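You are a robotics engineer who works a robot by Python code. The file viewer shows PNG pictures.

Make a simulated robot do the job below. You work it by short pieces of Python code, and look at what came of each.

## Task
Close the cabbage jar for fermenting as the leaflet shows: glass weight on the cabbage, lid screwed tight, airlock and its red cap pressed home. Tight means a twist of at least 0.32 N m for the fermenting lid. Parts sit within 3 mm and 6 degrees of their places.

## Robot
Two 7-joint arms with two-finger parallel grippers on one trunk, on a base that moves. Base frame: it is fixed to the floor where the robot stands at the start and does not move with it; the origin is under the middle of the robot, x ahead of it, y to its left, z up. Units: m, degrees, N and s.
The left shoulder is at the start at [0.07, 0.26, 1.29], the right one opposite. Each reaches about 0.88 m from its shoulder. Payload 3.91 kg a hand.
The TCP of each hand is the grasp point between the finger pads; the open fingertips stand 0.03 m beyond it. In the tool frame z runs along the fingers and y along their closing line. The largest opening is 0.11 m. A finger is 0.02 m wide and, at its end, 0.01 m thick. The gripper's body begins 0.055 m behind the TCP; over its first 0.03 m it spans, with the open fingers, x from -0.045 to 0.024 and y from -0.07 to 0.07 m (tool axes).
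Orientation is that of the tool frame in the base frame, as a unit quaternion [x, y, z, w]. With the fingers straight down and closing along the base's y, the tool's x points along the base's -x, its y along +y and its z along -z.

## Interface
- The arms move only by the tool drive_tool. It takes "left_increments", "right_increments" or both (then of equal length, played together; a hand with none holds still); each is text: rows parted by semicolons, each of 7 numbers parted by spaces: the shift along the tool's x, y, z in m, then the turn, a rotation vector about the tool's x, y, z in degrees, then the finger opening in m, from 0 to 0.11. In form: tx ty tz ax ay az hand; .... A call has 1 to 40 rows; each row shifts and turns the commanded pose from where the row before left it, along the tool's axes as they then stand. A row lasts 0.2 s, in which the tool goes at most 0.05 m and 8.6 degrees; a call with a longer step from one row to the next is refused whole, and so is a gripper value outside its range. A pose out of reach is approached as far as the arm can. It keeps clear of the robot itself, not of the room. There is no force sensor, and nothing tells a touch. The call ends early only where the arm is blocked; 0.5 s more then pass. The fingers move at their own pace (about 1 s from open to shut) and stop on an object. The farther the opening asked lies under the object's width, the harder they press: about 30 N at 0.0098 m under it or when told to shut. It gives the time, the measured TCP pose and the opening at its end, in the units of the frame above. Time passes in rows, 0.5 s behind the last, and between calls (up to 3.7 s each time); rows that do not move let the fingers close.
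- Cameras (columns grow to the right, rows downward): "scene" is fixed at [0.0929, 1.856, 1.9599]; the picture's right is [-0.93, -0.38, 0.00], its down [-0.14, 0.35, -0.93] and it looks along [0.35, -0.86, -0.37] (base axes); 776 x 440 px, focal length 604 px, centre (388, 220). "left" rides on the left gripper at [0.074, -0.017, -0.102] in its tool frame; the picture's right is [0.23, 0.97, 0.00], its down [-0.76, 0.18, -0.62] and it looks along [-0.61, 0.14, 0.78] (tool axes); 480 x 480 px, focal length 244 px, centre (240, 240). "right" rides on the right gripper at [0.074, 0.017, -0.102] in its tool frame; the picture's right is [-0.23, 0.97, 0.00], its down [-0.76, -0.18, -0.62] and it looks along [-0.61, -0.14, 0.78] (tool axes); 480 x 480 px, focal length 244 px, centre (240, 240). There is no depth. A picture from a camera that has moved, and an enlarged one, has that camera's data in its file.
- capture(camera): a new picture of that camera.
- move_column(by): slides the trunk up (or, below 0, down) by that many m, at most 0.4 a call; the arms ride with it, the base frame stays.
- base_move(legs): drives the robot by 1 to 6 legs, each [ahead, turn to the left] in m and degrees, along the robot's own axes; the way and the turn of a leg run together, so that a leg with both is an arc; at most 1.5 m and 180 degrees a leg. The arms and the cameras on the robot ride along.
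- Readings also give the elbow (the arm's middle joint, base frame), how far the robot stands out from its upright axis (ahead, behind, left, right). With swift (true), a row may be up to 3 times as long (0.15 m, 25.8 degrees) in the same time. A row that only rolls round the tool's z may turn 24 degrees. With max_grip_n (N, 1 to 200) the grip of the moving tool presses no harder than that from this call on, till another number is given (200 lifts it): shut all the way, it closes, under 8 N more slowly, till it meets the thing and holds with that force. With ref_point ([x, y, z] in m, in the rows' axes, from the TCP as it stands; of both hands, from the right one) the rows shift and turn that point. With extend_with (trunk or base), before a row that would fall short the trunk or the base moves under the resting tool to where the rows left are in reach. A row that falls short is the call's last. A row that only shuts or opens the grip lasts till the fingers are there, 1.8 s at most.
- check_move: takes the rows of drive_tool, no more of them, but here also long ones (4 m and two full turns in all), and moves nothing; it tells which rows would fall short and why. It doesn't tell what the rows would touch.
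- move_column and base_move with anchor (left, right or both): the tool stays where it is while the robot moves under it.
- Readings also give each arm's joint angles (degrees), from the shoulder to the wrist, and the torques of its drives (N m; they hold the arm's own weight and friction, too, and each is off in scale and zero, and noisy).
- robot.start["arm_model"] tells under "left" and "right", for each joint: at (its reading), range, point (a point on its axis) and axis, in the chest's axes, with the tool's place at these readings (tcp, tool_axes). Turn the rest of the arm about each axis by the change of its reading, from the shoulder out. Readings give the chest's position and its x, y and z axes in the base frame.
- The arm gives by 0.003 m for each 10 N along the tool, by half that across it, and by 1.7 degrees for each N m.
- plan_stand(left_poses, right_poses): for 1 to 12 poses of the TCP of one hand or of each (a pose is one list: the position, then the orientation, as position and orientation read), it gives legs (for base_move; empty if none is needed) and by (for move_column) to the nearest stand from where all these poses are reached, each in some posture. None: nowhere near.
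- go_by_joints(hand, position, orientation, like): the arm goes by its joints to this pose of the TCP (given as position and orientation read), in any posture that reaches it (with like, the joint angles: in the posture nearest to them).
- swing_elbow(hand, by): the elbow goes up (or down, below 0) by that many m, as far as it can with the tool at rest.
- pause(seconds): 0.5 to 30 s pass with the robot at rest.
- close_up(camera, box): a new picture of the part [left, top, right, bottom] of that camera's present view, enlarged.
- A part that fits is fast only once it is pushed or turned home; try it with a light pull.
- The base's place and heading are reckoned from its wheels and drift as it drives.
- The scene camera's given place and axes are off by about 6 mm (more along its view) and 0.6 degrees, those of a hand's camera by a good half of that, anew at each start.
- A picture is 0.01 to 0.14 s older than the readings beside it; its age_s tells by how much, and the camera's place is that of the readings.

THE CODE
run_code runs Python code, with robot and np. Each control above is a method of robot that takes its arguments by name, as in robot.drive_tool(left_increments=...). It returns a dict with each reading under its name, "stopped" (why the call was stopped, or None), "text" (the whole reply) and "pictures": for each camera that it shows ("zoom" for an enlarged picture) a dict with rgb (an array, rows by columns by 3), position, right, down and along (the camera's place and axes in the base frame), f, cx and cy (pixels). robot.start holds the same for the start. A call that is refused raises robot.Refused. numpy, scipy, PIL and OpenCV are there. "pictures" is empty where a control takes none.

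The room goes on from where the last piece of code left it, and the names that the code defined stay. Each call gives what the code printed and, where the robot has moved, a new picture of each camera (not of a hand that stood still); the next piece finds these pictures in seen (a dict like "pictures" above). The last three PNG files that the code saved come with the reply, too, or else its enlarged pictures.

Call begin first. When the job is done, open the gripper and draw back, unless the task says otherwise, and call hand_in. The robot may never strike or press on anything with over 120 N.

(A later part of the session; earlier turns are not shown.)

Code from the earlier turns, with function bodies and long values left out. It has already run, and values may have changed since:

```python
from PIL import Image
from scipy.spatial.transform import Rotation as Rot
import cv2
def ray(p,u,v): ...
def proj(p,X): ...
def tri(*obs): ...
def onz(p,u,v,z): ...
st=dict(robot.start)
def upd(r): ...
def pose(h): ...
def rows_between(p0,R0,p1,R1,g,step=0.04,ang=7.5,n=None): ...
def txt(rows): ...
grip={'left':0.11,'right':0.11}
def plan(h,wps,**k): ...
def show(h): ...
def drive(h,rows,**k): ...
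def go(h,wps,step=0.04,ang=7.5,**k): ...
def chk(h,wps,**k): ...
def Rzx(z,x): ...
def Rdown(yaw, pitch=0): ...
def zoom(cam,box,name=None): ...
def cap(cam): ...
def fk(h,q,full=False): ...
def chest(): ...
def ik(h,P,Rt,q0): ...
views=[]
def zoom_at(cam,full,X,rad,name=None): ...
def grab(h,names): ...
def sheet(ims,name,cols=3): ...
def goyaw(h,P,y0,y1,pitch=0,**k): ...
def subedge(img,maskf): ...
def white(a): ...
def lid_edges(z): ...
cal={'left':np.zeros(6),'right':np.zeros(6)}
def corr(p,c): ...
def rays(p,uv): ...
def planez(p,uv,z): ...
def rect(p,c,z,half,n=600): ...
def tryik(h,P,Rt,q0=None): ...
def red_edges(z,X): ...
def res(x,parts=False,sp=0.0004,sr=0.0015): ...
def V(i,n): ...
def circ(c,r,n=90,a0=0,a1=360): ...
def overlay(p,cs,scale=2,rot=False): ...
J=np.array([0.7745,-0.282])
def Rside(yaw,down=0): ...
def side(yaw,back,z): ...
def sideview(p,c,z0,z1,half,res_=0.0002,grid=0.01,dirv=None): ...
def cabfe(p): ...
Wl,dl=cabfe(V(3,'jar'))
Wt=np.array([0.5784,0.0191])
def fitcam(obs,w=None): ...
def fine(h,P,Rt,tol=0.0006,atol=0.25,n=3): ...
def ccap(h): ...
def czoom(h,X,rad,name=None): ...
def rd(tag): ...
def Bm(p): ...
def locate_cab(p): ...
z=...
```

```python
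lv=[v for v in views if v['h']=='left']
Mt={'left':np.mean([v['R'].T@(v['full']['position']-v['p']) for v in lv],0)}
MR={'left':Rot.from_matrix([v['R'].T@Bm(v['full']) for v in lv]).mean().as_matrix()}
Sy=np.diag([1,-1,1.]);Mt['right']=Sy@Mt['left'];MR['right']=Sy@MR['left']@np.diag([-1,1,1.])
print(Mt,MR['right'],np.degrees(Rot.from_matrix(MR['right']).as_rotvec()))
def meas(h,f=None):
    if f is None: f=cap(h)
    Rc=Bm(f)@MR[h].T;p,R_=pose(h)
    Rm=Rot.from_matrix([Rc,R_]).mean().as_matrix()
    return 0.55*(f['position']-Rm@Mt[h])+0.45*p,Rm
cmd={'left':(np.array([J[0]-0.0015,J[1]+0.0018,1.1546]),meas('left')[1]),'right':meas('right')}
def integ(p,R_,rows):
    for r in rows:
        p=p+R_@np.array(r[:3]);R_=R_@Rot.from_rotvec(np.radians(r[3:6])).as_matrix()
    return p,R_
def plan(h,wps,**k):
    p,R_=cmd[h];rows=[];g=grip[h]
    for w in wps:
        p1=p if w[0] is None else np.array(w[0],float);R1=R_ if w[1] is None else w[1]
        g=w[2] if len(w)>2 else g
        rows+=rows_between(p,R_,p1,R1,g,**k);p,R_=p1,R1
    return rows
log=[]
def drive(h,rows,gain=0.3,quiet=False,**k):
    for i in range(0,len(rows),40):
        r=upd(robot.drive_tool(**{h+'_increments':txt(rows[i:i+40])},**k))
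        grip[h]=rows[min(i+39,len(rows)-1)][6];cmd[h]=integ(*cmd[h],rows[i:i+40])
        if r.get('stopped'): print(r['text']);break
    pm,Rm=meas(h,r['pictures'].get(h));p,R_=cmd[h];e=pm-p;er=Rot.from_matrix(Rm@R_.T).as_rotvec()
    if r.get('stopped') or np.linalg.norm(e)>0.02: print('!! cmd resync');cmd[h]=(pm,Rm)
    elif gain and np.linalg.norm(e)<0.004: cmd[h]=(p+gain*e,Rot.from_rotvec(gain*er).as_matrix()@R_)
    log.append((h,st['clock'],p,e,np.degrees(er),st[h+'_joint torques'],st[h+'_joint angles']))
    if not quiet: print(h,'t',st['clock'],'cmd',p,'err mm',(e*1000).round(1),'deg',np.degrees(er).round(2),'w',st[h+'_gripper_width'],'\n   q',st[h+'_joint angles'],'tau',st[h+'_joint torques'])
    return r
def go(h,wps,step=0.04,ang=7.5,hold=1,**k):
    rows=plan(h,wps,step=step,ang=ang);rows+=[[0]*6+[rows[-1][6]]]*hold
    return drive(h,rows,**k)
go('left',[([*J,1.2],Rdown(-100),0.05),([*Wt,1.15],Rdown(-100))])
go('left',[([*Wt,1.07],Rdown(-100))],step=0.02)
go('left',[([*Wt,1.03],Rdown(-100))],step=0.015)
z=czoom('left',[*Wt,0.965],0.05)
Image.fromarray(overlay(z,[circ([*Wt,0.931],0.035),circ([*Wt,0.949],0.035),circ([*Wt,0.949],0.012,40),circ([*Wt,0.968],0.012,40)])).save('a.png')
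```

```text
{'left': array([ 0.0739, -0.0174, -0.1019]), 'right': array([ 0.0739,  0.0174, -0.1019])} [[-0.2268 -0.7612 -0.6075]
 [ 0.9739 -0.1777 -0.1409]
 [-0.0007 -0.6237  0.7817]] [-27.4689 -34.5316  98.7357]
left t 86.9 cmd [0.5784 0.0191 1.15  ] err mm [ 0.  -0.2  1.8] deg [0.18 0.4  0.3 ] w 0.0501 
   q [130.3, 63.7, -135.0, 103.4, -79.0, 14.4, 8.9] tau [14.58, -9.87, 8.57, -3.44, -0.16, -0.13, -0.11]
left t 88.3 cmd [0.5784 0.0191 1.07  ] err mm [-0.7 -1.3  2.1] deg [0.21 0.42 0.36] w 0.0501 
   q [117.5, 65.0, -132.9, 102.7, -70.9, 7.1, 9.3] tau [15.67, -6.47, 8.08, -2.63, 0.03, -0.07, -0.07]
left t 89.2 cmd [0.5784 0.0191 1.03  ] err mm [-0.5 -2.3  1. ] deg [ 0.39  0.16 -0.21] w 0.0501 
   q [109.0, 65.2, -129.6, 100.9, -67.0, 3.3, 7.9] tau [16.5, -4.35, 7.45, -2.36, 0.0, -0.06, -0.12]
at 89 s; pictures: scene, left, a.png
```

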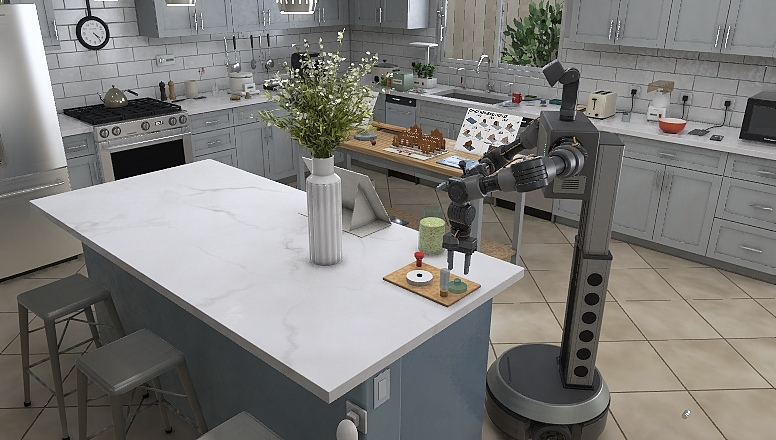

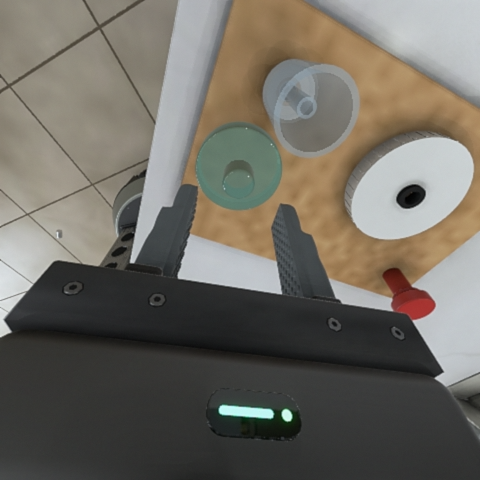

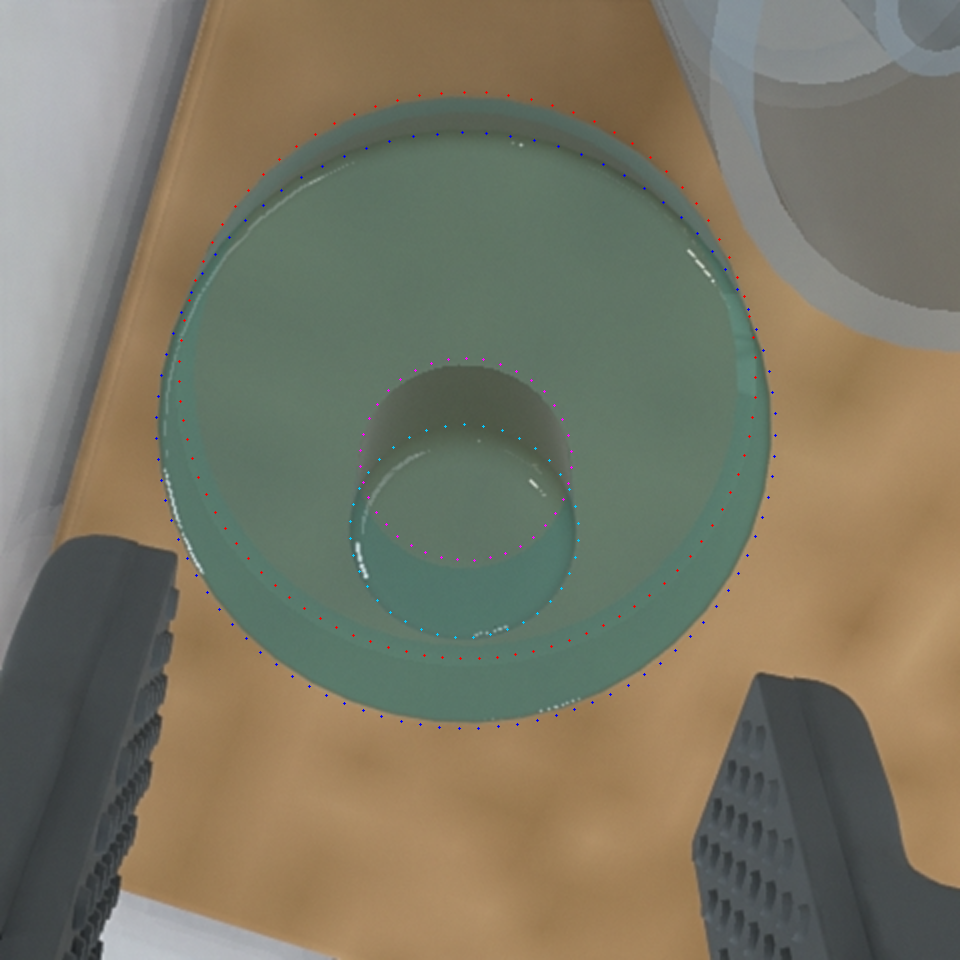

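```python
go('left',[([*Wt,1.0],Rdown(-100),0.04)],step=0.01)
go('left',[([*Wt,0.988],Rdown(-100))],step=0.005)
go('left',[([*Wt,0.9825],Rdown(-100))],step=0.003,hold=2)
z=czoom('left',[*Wt,0.965],0.05)
Image.fromarray(overlay(z,[circ([*Wt,0.931],0.035),circ([*Wt,0.949],0.035),circ([*Wt,0.949],0.012,40),circ([*Wt,0.968],0.012,40)])).save('a.png')
zoom('scene',[415,245,495,305],'b.png')
```

```text
left t 90.5 cmd [0.5784 0.0191 1.    ] err mm [0.3 0.9 0.5] deg [-0.05 -0.05 -0.25] w 0.0401 
   q [100.5, 65.5, -124.2, 98.0, -64.9, 1.0, 5.6] tau [15.23, -2.26, 7.78, -1.5, 0.06, -0.12, -0.21]
left t 91.6 cmd [0.5784 0.0191 0.988 ] err mm [-1.4  0.6 -0.1] deg [0.01 0.02 0.36] w 0.0401 
   q [98.4, 65.1, -124.3, 97.1, -63.1, 0.4, 5.6] tau [15.65, -2.91, 8.16, -2.69, 0.02, 0.12, -0.06]
left t 92.5 cmd [0.5784 0.0191 0.9825] err mm [-0.5  0.3  0.3] deg [ 0.02 -0.04  0.39] w 0.0401 
   q [97.7, 64.8, -124.3, 96.7, -62.5, 0.3, 5.6] tau [16.58, -2.03, 8.09, -2.73, -0.11, 0.12, -0.22]
at 93 s; pictures: scene, right, left, a.png, b.png
```

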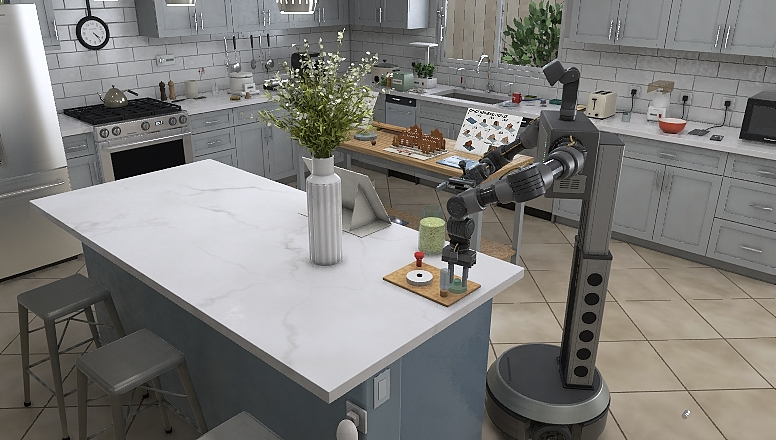

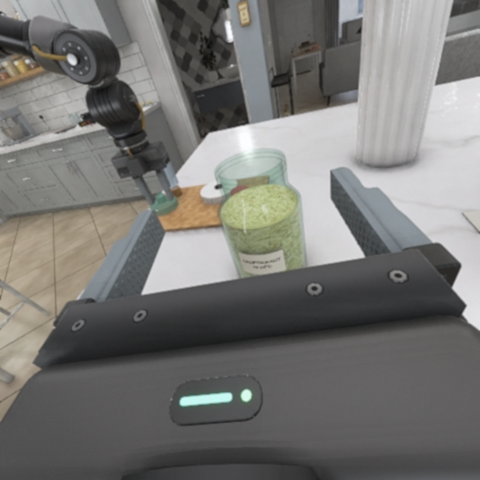

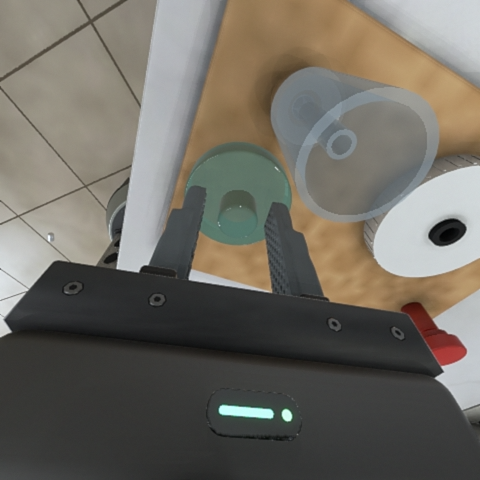

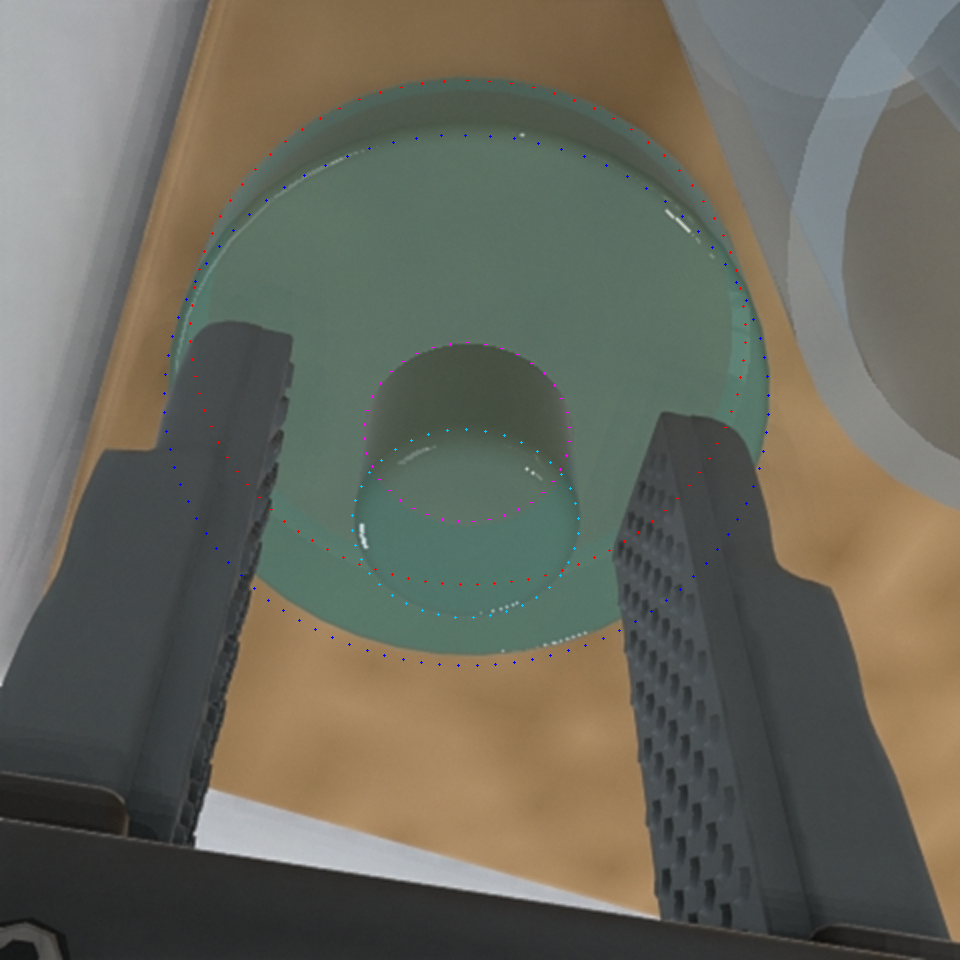

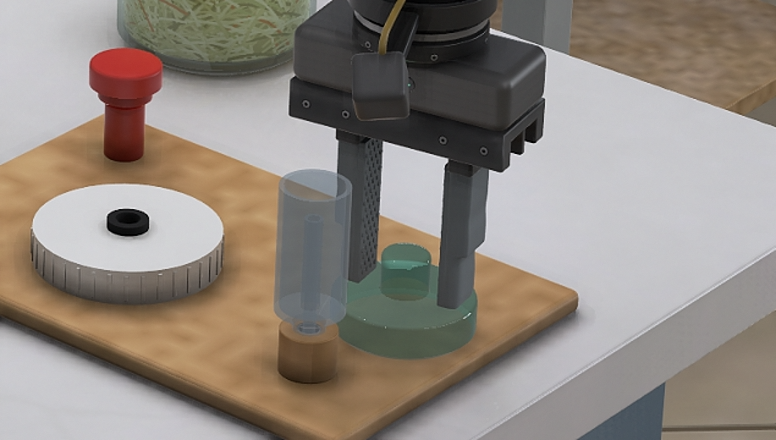

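```python
def setgrip(h,w,n=None,hold=2,**k):
    if n is not None: k['max_grip_n']=n
    return drive(h,[[0]*6+[w]]*(1+hold),gain=0,**k)
setgrip('left',0.0,20)
zg=czoom('left',[*Wt,0.965],0.05)
go('left',[([*Wt,1.0],None)],step=0.006)
go('left',[([*Wt,1.10],None)],step=0.02)
z=czoom('left',[*Wt,1.0825],0.05)
dz=0.1175
Image.fromarray(overlay(z,[circ([*Wt,0.931+dz],0.035),circ([*Wt,0.949+dz],0.035),circ([*Wt,0.949+dz],0.012,40),circ([*Wt,0.968+dz],0.012,40)])).save('a.png')
```

```text
left t 94.1 cmd [0.5782 0.0192 0.9826] err mm [-0.2 -1.1  0.2] deg [-0.09 -0.06 -0.07] w 0.0232 
   q [97.6, 64.9, -124.2, 96.6, -62.4, 0.3, 5.3] tau [16.0, -1.37, 7.62, -1.86, 0.04, -0.08, -0.1]
left t 95.3 cmd [0.5784 0.0191 1.    ] err mm [-0.   0.1 -0.3] deg [-0.18 -0.1   0.01] w 0.0232 
   q [99.8, 65.6, -123.3, 97.8, -65.1, 0.9, 5.6] tau [16.44, -3.3, 8.6, -2.55, -0.1, 0.08, -0.16]
left t 96.9 cmd [0.5784 0.0191 1.1   ] err mm [-1.2 -1.3  1.3] deg [-0.07 -0.1   0.  ] w 0.0232 
   q [115.0, 67.4, -121.6, 102.5, -79.8, 7.4, 7.6] tau [15.28, -6.71, 9.09, -3.0, -0.06, 0.09, -0.14]
at 97 s; pictures: scene, left, a.png
```

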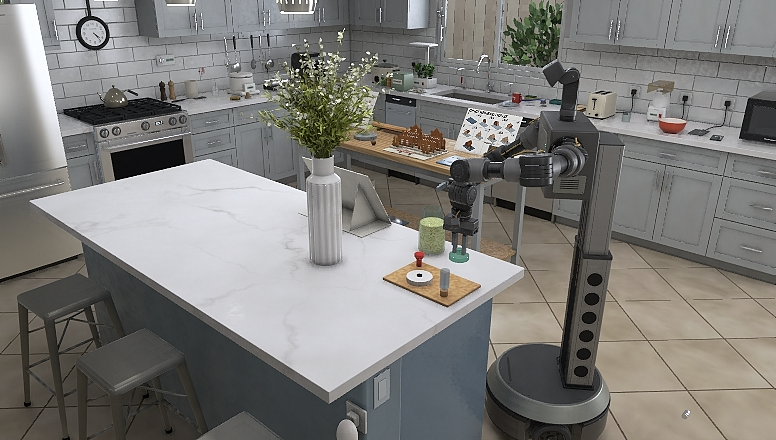

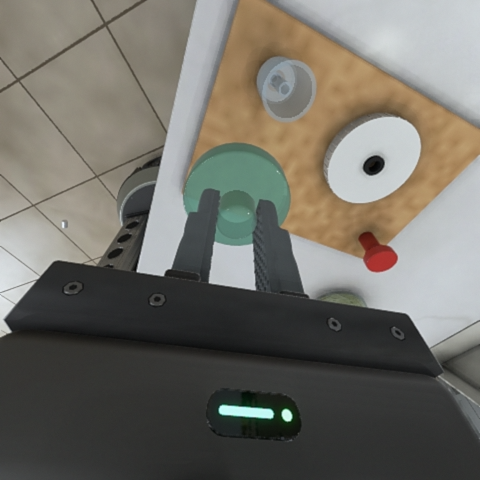

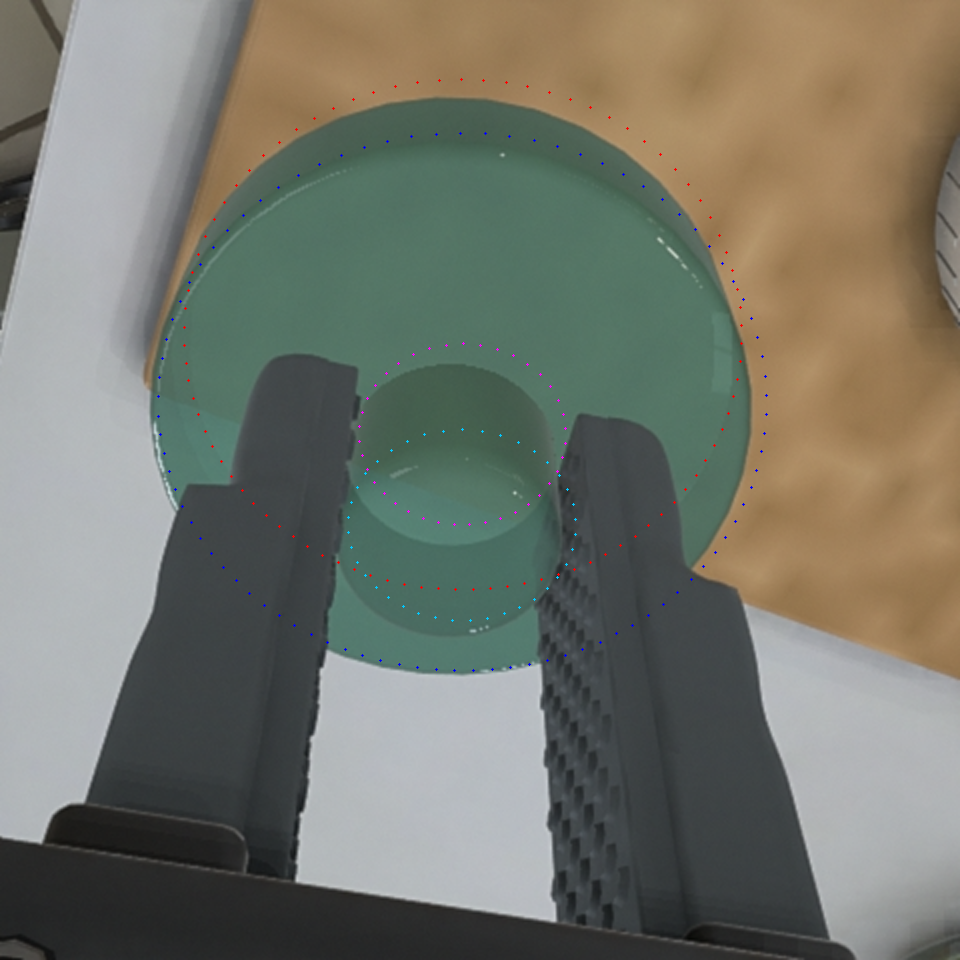

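```python
go('left',[([0.62,-0.05,1.19],None),([*J,1.19],None)],step=0.025)
go('left',[([*J,1.16],None)],step=0.008,hold=2)
def wcheck():
    zz=cmd['left'][0][2]
    z=czoom('left',[*J,1.10],0.06)
    a=overlay(z,[circ([*J,1.099],0.038),circ([*J,1.099],0.042),circ([*J,zz-0.0515],0.035),circ([*J,zz-0.0335],0.035)]);Image.fromarray(a).save('a.png')
    z=czoom('right',[*J,1.09],0.075)
    Image.fromarray(sideview(z,J,1.02,1.16,0.07,0.00015)[0]).save('b.png')
    zoom('scene',[402,185,462,245],'c.png')
wcheck()
```

```text
left t 101.0 cmd [ 0.7745 -0.282   1.19  ] err mm [-0.   0.9 -0.6] deg [-0.13 -0.01  0.  ] w 0.0232 
   q [116.7, 18.6, -116.0, 93.2, -71.5, 24.3, 47.2] tau [24.75, 0.09, 8.25, -4.75, 0.06, 0.03, -0.16]
left t 102.3 cmd [ 0.7745 -0.282   1.16  ] err mm [ 0.7 -0.1 -0.7] deg [ 0.04 -0.04  0.05] w 0.0232 
   q [114.4, 18.5, -117.9, 94.0, -68.5, 21.7, 48.4] tau [23.83, -0.23, 8.23, -4.81, -0.04, 0.01, -0.13]
at 102 s; pictures: scene, left, a.png, b.png, c.png
```

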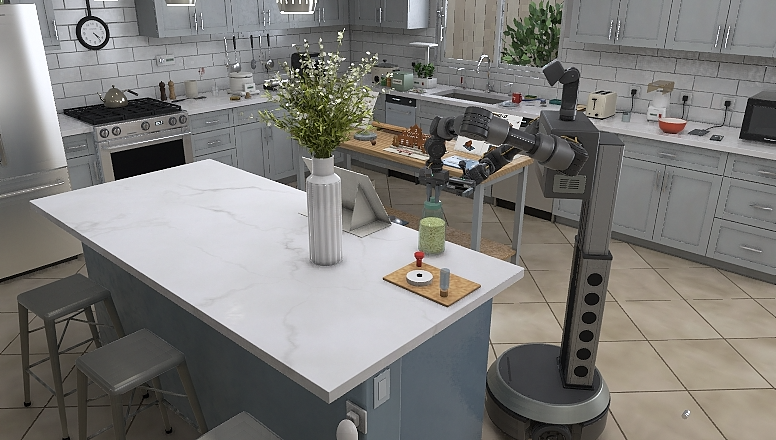

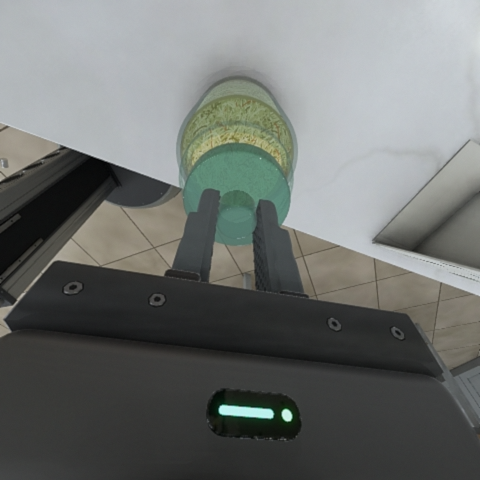

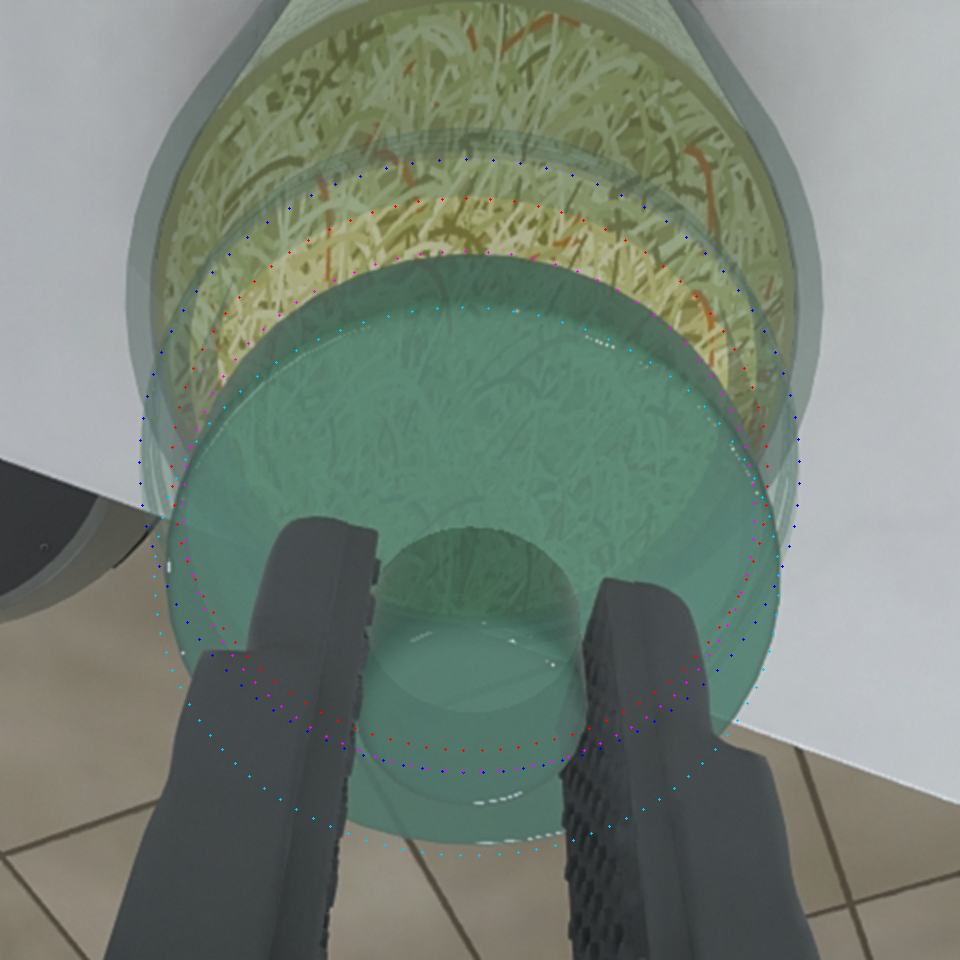

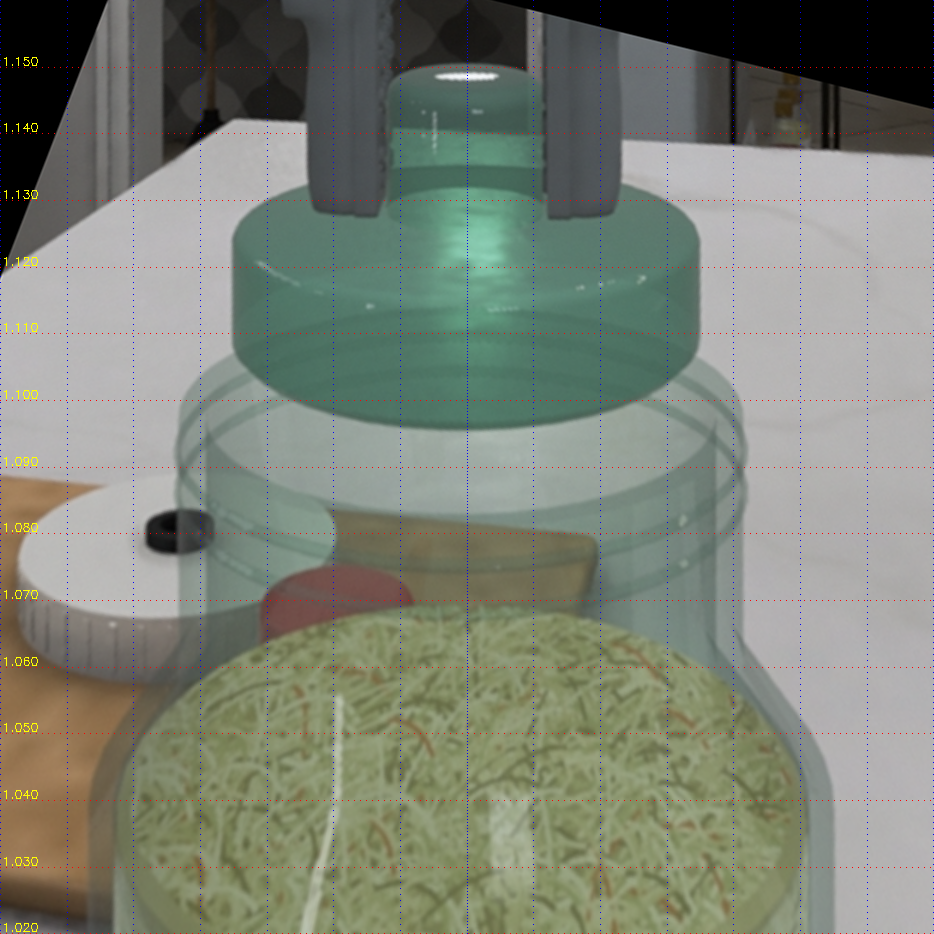

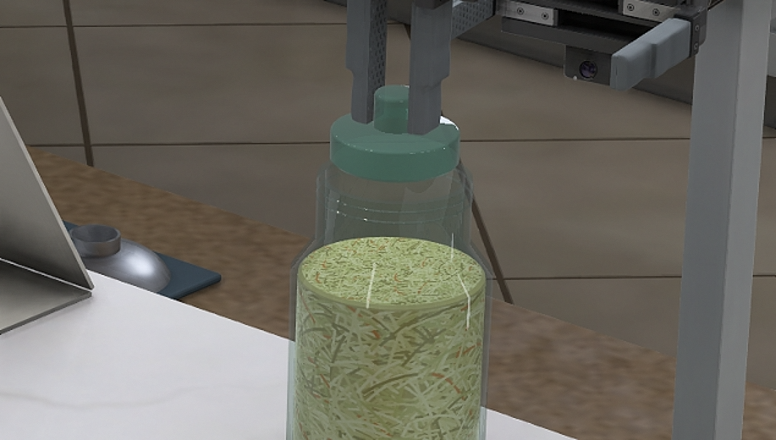

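```python
Jw=J+[-0.0004,0]
go('left',[([*Jw,1.14],None)],step=0.004)
go('left',[([*Jw,1.115],None)],step=0.005)
go('left',[([*Jw,1.10],None)],step=0.004,hold=2)
wcheck()
```

```text
left t 103.8 cmd [ 0.7741 -0.282   1.14  ] err mm [ 0.7 -0.1  0.4] deg [ 0.02 -0.01 -0.01] w 0.0232 
   q [112.3, 18.6, -118.2, 94.3, -67.5, 19.5, 48.8] tau [24.04, -0.46, 7.89, -4.67, -0.08, 0.11, -0.14]
left t 105.3 cmd [ 0.7741 -0.282   1.115 ] err mm [ 1.4  0.8 -0.6] deg [-0.13  0.01 -0.04] w 0.0232 
   q [109.4, 18.4, -118.8, 93.7, -66.3, 17.0, 48.6] tau [24.83, -0.43, 8.08, -4.38, 0.07, -0.07, -0.13]
left t 106.6 cmd [ 0.7741 -0.282   1.1   ] err mm [ 0.1  0.1 -1.2] deg [-0.08 -0.04 -0.04] w 0.0232 
   q [107.8, 18.4, -119.1, 93.9, -65.5, 15.3, 48.9] tau [25.32, 0.61, 8.01, -3.66, -0.1, 0.02, -0.14]
at 107 s; pictures: scene, left, a.png, b.png, c.png
```

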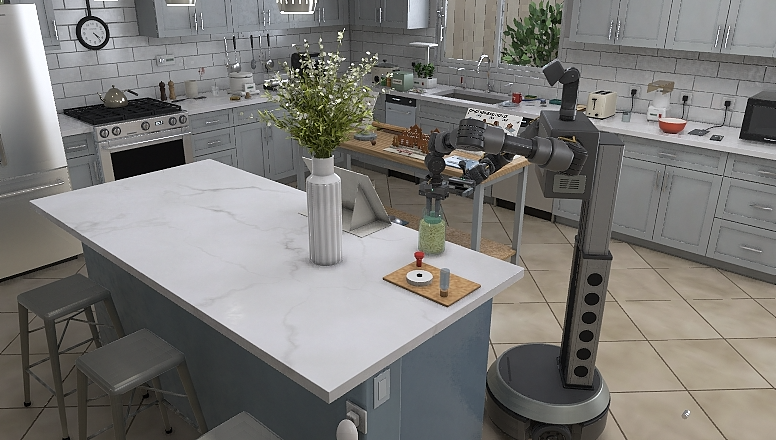

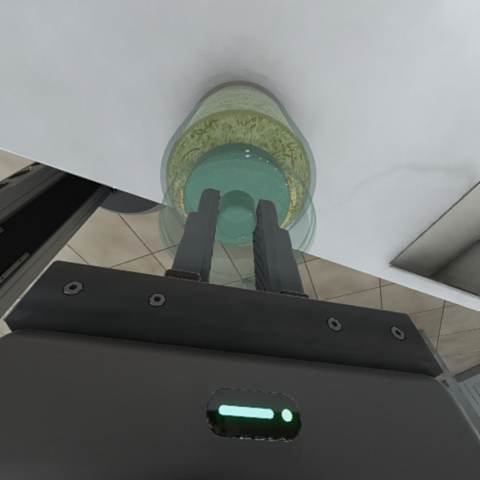

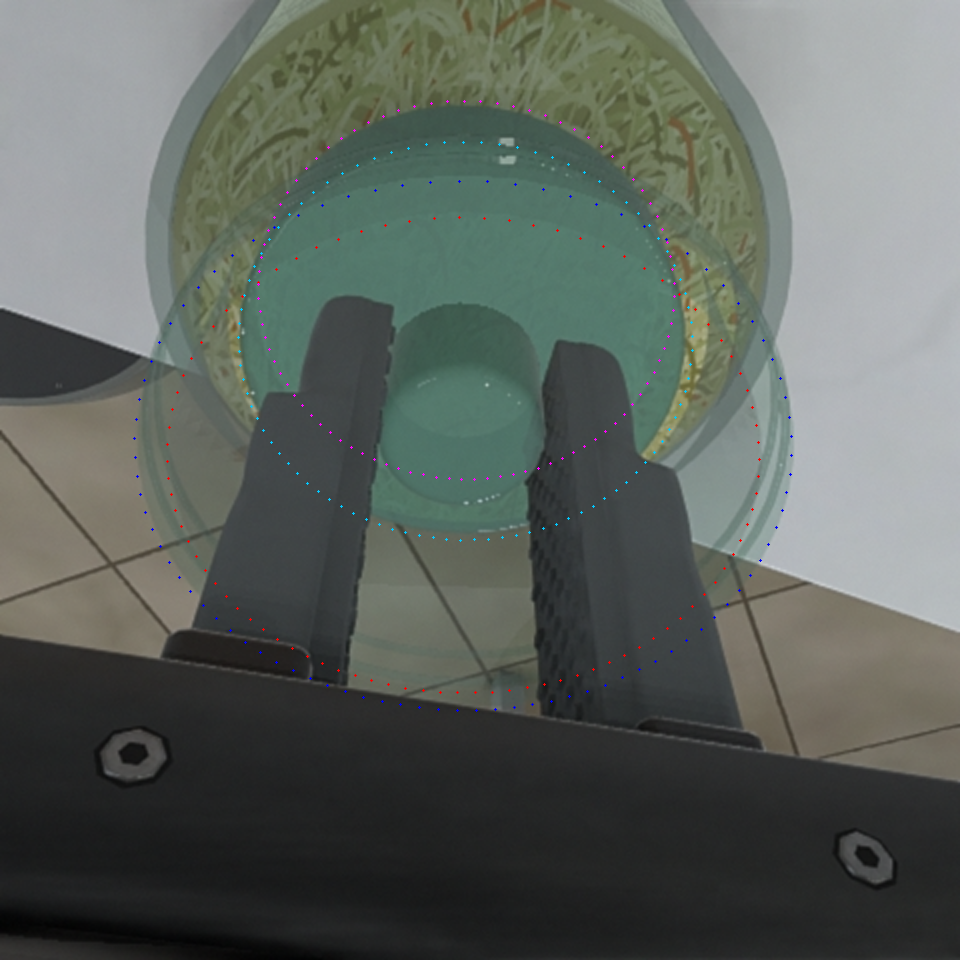

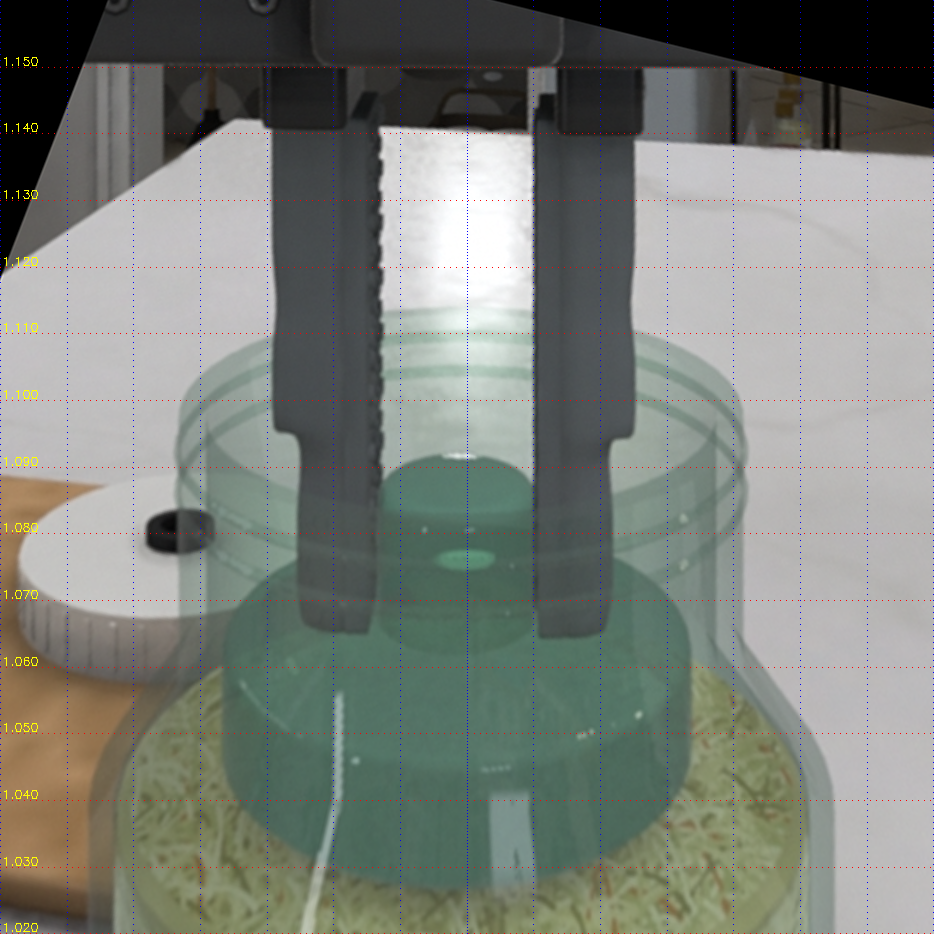

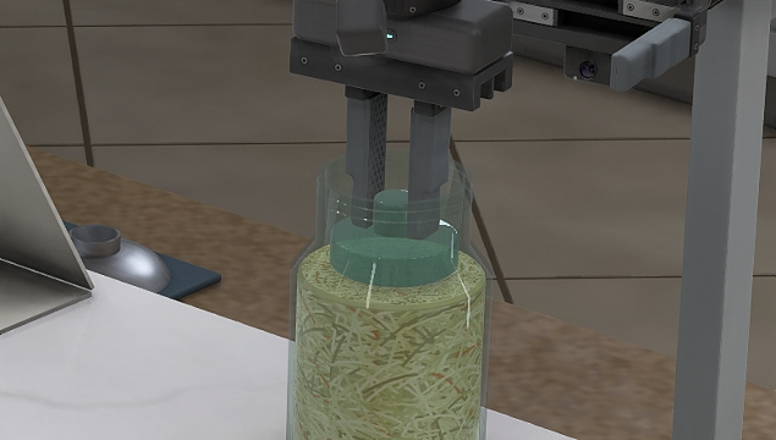

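```python
def rz(): return corr(zoom('right',[205,130,305,230]),cal['right'])
zr0=rz()
def svraw(z,c=None,z0=1.02,z1=1.16,half=0.07,res_=0.0002): return sideview(z,J if c is None else c,z0,z1,half,res_,grid=10)[0]
def track(a,b,box,m=60):
    x0,y0,x1,y1=box;g=lambda i:cv2.GaussianBlur(cv2.cvtColor(i,cv2.COLOR_RGB2GRAY).astype(np.float32),(0,0),1)
    t=g(a)[y0:y1,x0:x1];X0,Y0=max(0,x0-m),max(0,y0-m);s_=g(b)[Y0:y1+m,X0:x1+m]
    r=cv2.matchTemplate(s_,t,cv2.TM_CCOEFF_NORMED);_,v,_,l=cv2.minMaxLoc(r)
    return np.array([l[0]+X0-x0,-(l[1]+Y0-y0)]),round(v,2)
a0=svraw(zr0)
Jw=J+[0.0002,0]
for zz in (1.0975,1.096,1.0945,1.093):
    go('left',[([*Jw,zz],None)],gain=0,hold=2)
    b=svraw(rz());d,v=track(a0,b,(160,470,300,620),40);d2,v2=track(a0,b,(190,200,300,350),40);print('  weight',d*0.2,v,'finger',d2*0.2,v2)
Image.fromarray(b).save('a.png')
```

```text
left t 107.3 cmd [ 0.7747 -0.282   1.0975] err mm [-0.2 -0.2  0.3] deg [ 0.02  0.   -0.03] w 0.0232 
   q [107.6, 18.4, -119.1, 93.7, -65.5, 15.2, 48.8] tau [24.43, -0.35, 7.88, -4.33, 0.02, 0.15, -0.17]
  weight [ 0. -1.] 0.91 finger [ 0.4 -1.6] 0.99
left t 108.0 cmd [ 0.7747 -0.282   1.096 ] err mm [0.7 0.3 0.1] deg [ 0.1   0.02 -0.03] w 0.0232 
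   q [107.4, 18.3, -119.2, 93.5, -65.4, 15.1, 48.6] tau [24.2, -0.28, 8.01, -3.77, 0.02, 0.08, -0.14]
  weight [ 0.  -0.6] 0.82 finger [ 0.8 -3.2] 0.99
left t 108.7 cmd [ 0.7747 -0.282   1.0945] err mm [ 0.4 -1.3  1.4] deg [ 0.08  0.   -0.02] w 0.0232 
   q [107.4, 18.2, -119.2, 93.3, -65.4, 15.1, 48.6] tau [23.46, 0.04, 8.34, -3.75, 0.29, 0.2, -0.18]
  weight [ 0.  -0.4] 0.78 finger [ 1.2 -3.6] 0.99
left t 109.4 cmd [ 0.7747 -0.282   1.093 ] err mm [ 0.3 -1.3  2.9] deg [ 0.08 -0.   -0.02] w 0.0232 
   q [107.3, 18.2, -119.2, 93.2, -65.4, 15.1, 48.5] tau [22.01, -0.08, 7.14, -3.62, 0.23, -0.02, -0.05]
  weight [ 0.  -0.4] 0.78 finger [ 1.2 -3.6] 0.99
at 109 s; pictures: scene, right, left, a.png
```

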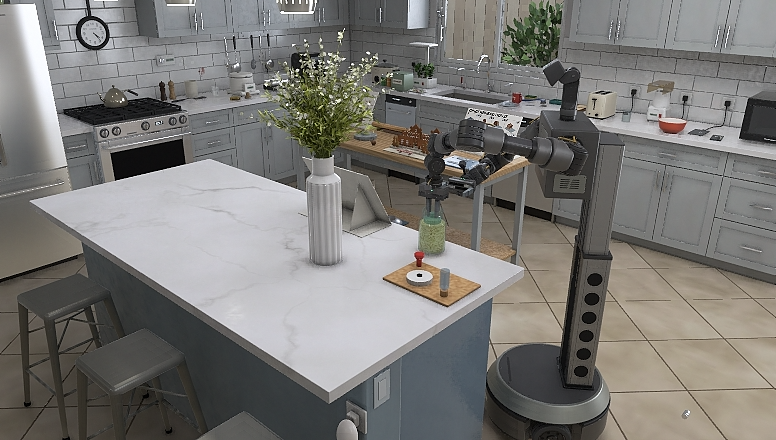

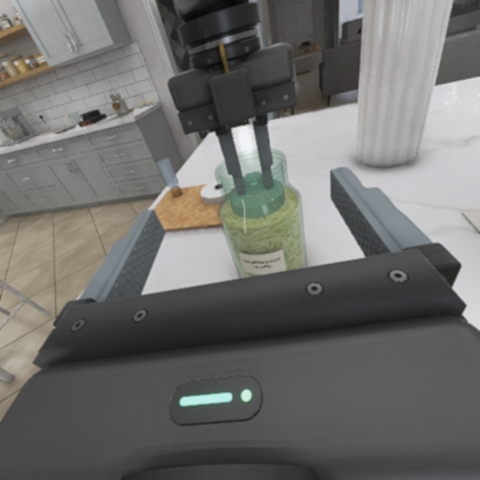

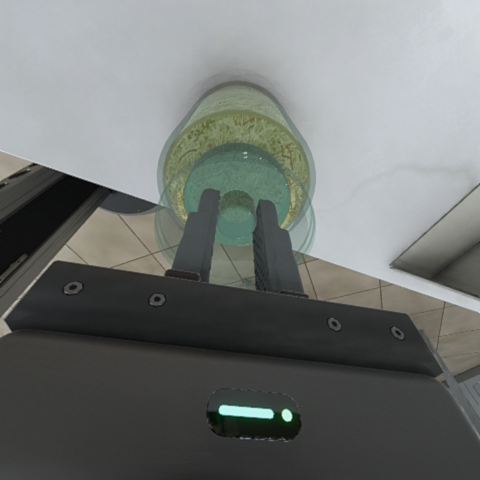

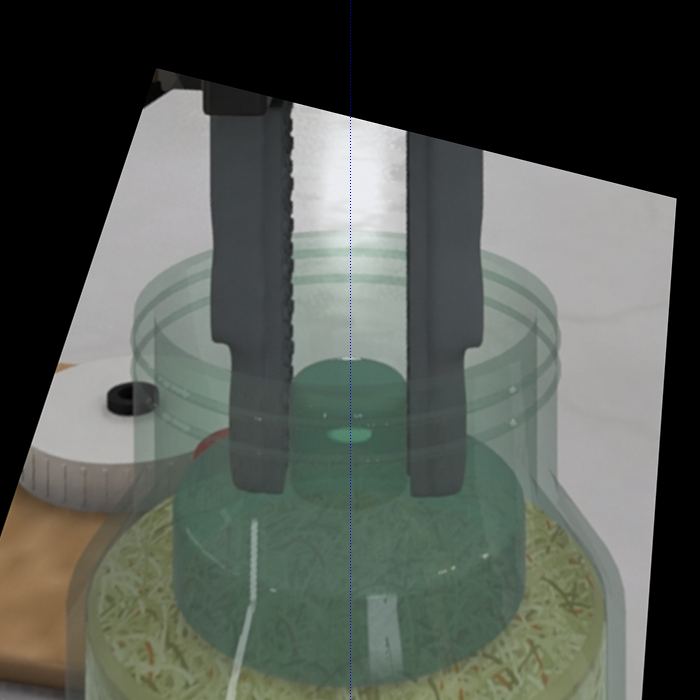

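```python
go('left',[([*Jw,1.0952],None)],gain=0)
setgrip('left',0.031)
go('left',[([*Jw,1.125],None)],step=0.005)
go('left',[([*Jw,1.2],None)],step=0.015)
setgrip('left',0.11)
z=czoom('left',[*J,1.07],0.06)
Image.fromarray(overlay(z,[circ([*J,1.099],0.038),circ([*J,1.0444],0.035),circ([*J,1.0624],0.035),circ([*J,1.082],0.012,40)])).save('a.png')
Image.fromarray(sideview(rz(),J,1.02,1.14,0.07,0.00015)[0]).save('b.png')
```

```text
left t 109.9 cmd [ 0.7747 -0.282   1.0952] err mm [ 0.  -1.5  0.7] deg [ 0.08 -0.01 -0.02] w 0.0232 
   q [107.4, 18.3, -119.1, 93.6, -65.5, 15.0, 48.8] tau [23.65, -0.02, 7.79, -3.21, 0.0, 0.03, -0.1]
left t 110.9 cmd [ 0.7747 -0.282   1.0952] err mm [-0.  -1.7  0.5] deg [ 0.08  0.   -0.02] w 0.0311 
   q [107.3, 18.2, -119.1, 93.4, -65.5, 15.0, 48.7] tau [23.94, 0.23, 7.97, -4.04, 0.02, 0.04, -0.15]
left t 112.5 cmd [ 0.7747 -0.282   1.125 ] err mm [0.4 0.4 0.6] deg [ 0.05 -0.   -0.04] w 0.0311 
   q [111.0, 18.3, -119.1, 94.0, -66.4, 18.3, 48.9] tau [24.09, 0.68, 7.98, -4.86, -0.16, 0.09, -0.18]
left t 114.1 cmd [ 0.7747 -0.282   1.2   ] err mm [-0.9 -2.2  1.6] deg [ 0.07  0.02 -0.01] w 0.0311 
   q [118.3, 18.4, -115.9, 93.4, -72.0, 25.7, 47.4] tau [22.44, -0.49, 7.45, -5.07, -0.03, 0.08, -0.16]
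left t 115.6 cmd [ 0.7744 -0.2827  1.2005] err mm [-0.2 -1.9 -0.2] deg [-0.02  0.08 -0.02] w 0.1096 
   q [118.2, 18.3, -116.0, 93.1, -72.0, 25.8, 47.2] tau [23.14, 0.22, 7.33, -5.24, 0.0, -0.01, -0.11]
at 116 s; pictures: scene, right, left, a.png, b.png
```

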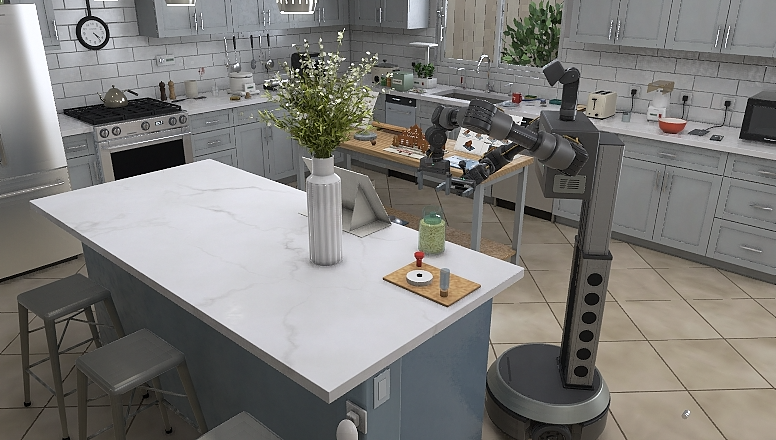

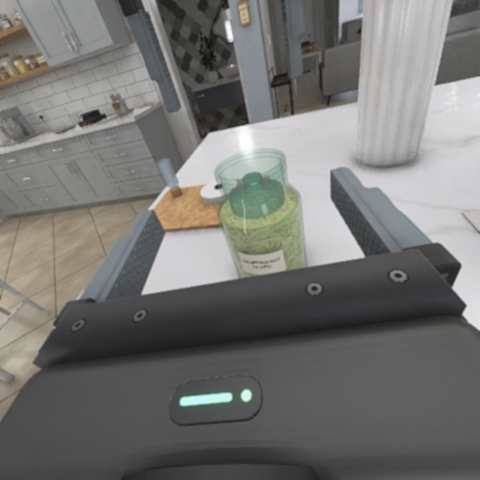

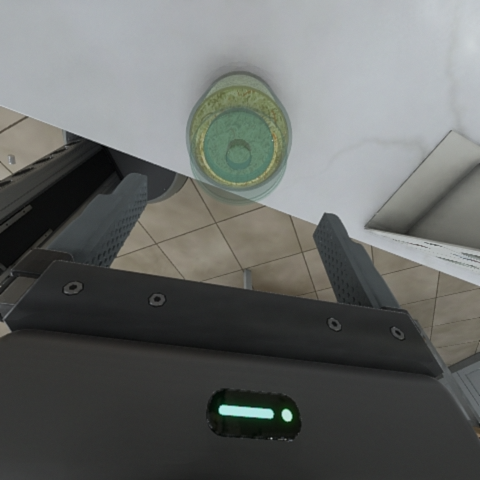

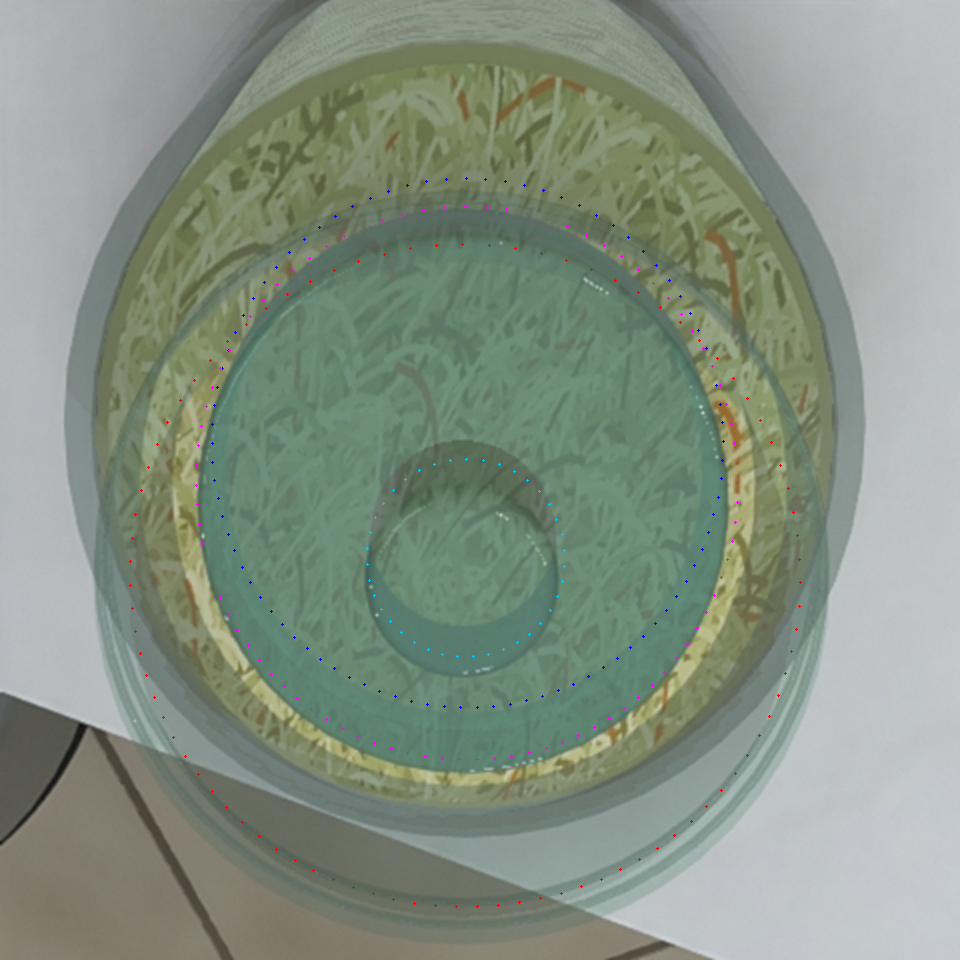

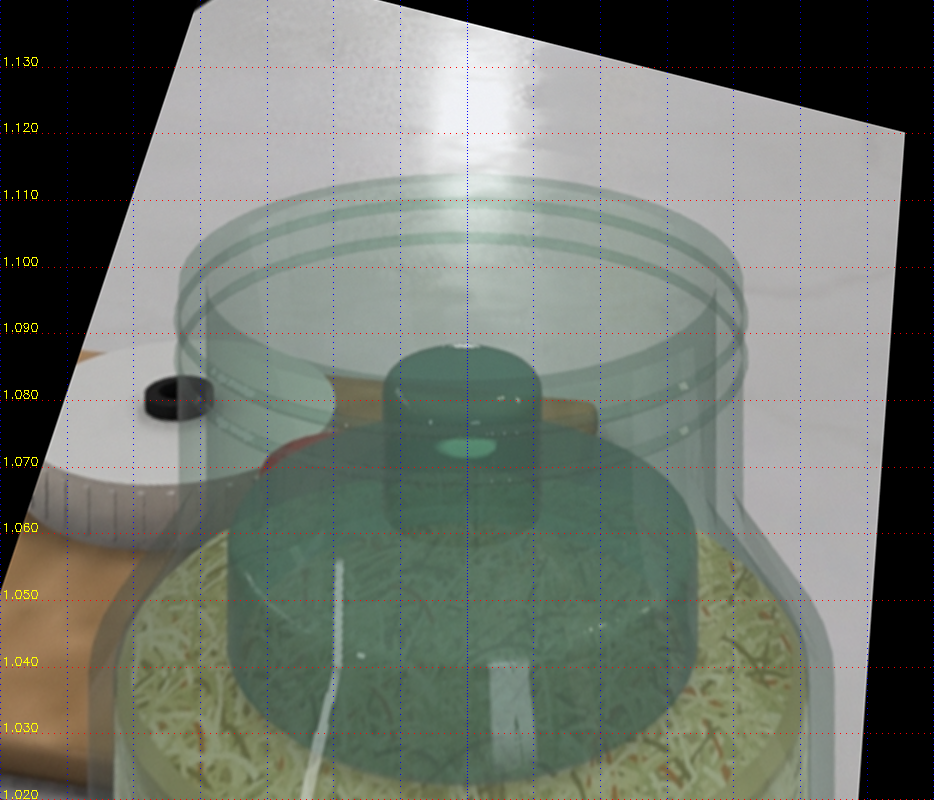

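```python
go('left',[([*J,1.19],Rdown(-12))],ang=15,hold=2)
z=czoom('left',[*J,1.07],0.06)
Image.fromarray(overlay(z,[circ([*J,1.099],0.038),circ([*J,1.0444],0.035),circ([*J,1.0624],0.035),circ([*J,1.082],0.012,40),circ([*J,1.043],0.0545)])).save('a.png')
im,_=rect(z,J,1.0444,0.065,1300);im=im.copy();im[650,::4]=(255,0,0);im[::4,650]=(255,0,0);Image.fromarray(im).save('b.png')
```

```text
left t 117.3 cmd [ 0.7745 -0.282   1.19  ] err mm [ 0.2 -1.3  0.7] deg [ 0.23 -0.01  0.15] w 0.1096 
   q [117.4, 18.0, -116.8, 93.1, -71.0, 24.9, 135.6] tau [22.28, -0.17, 7.9, -5.18, 0.01, 0.12, -0.18]
at 117 s; pictures: scene, left, a.png, b.png
```

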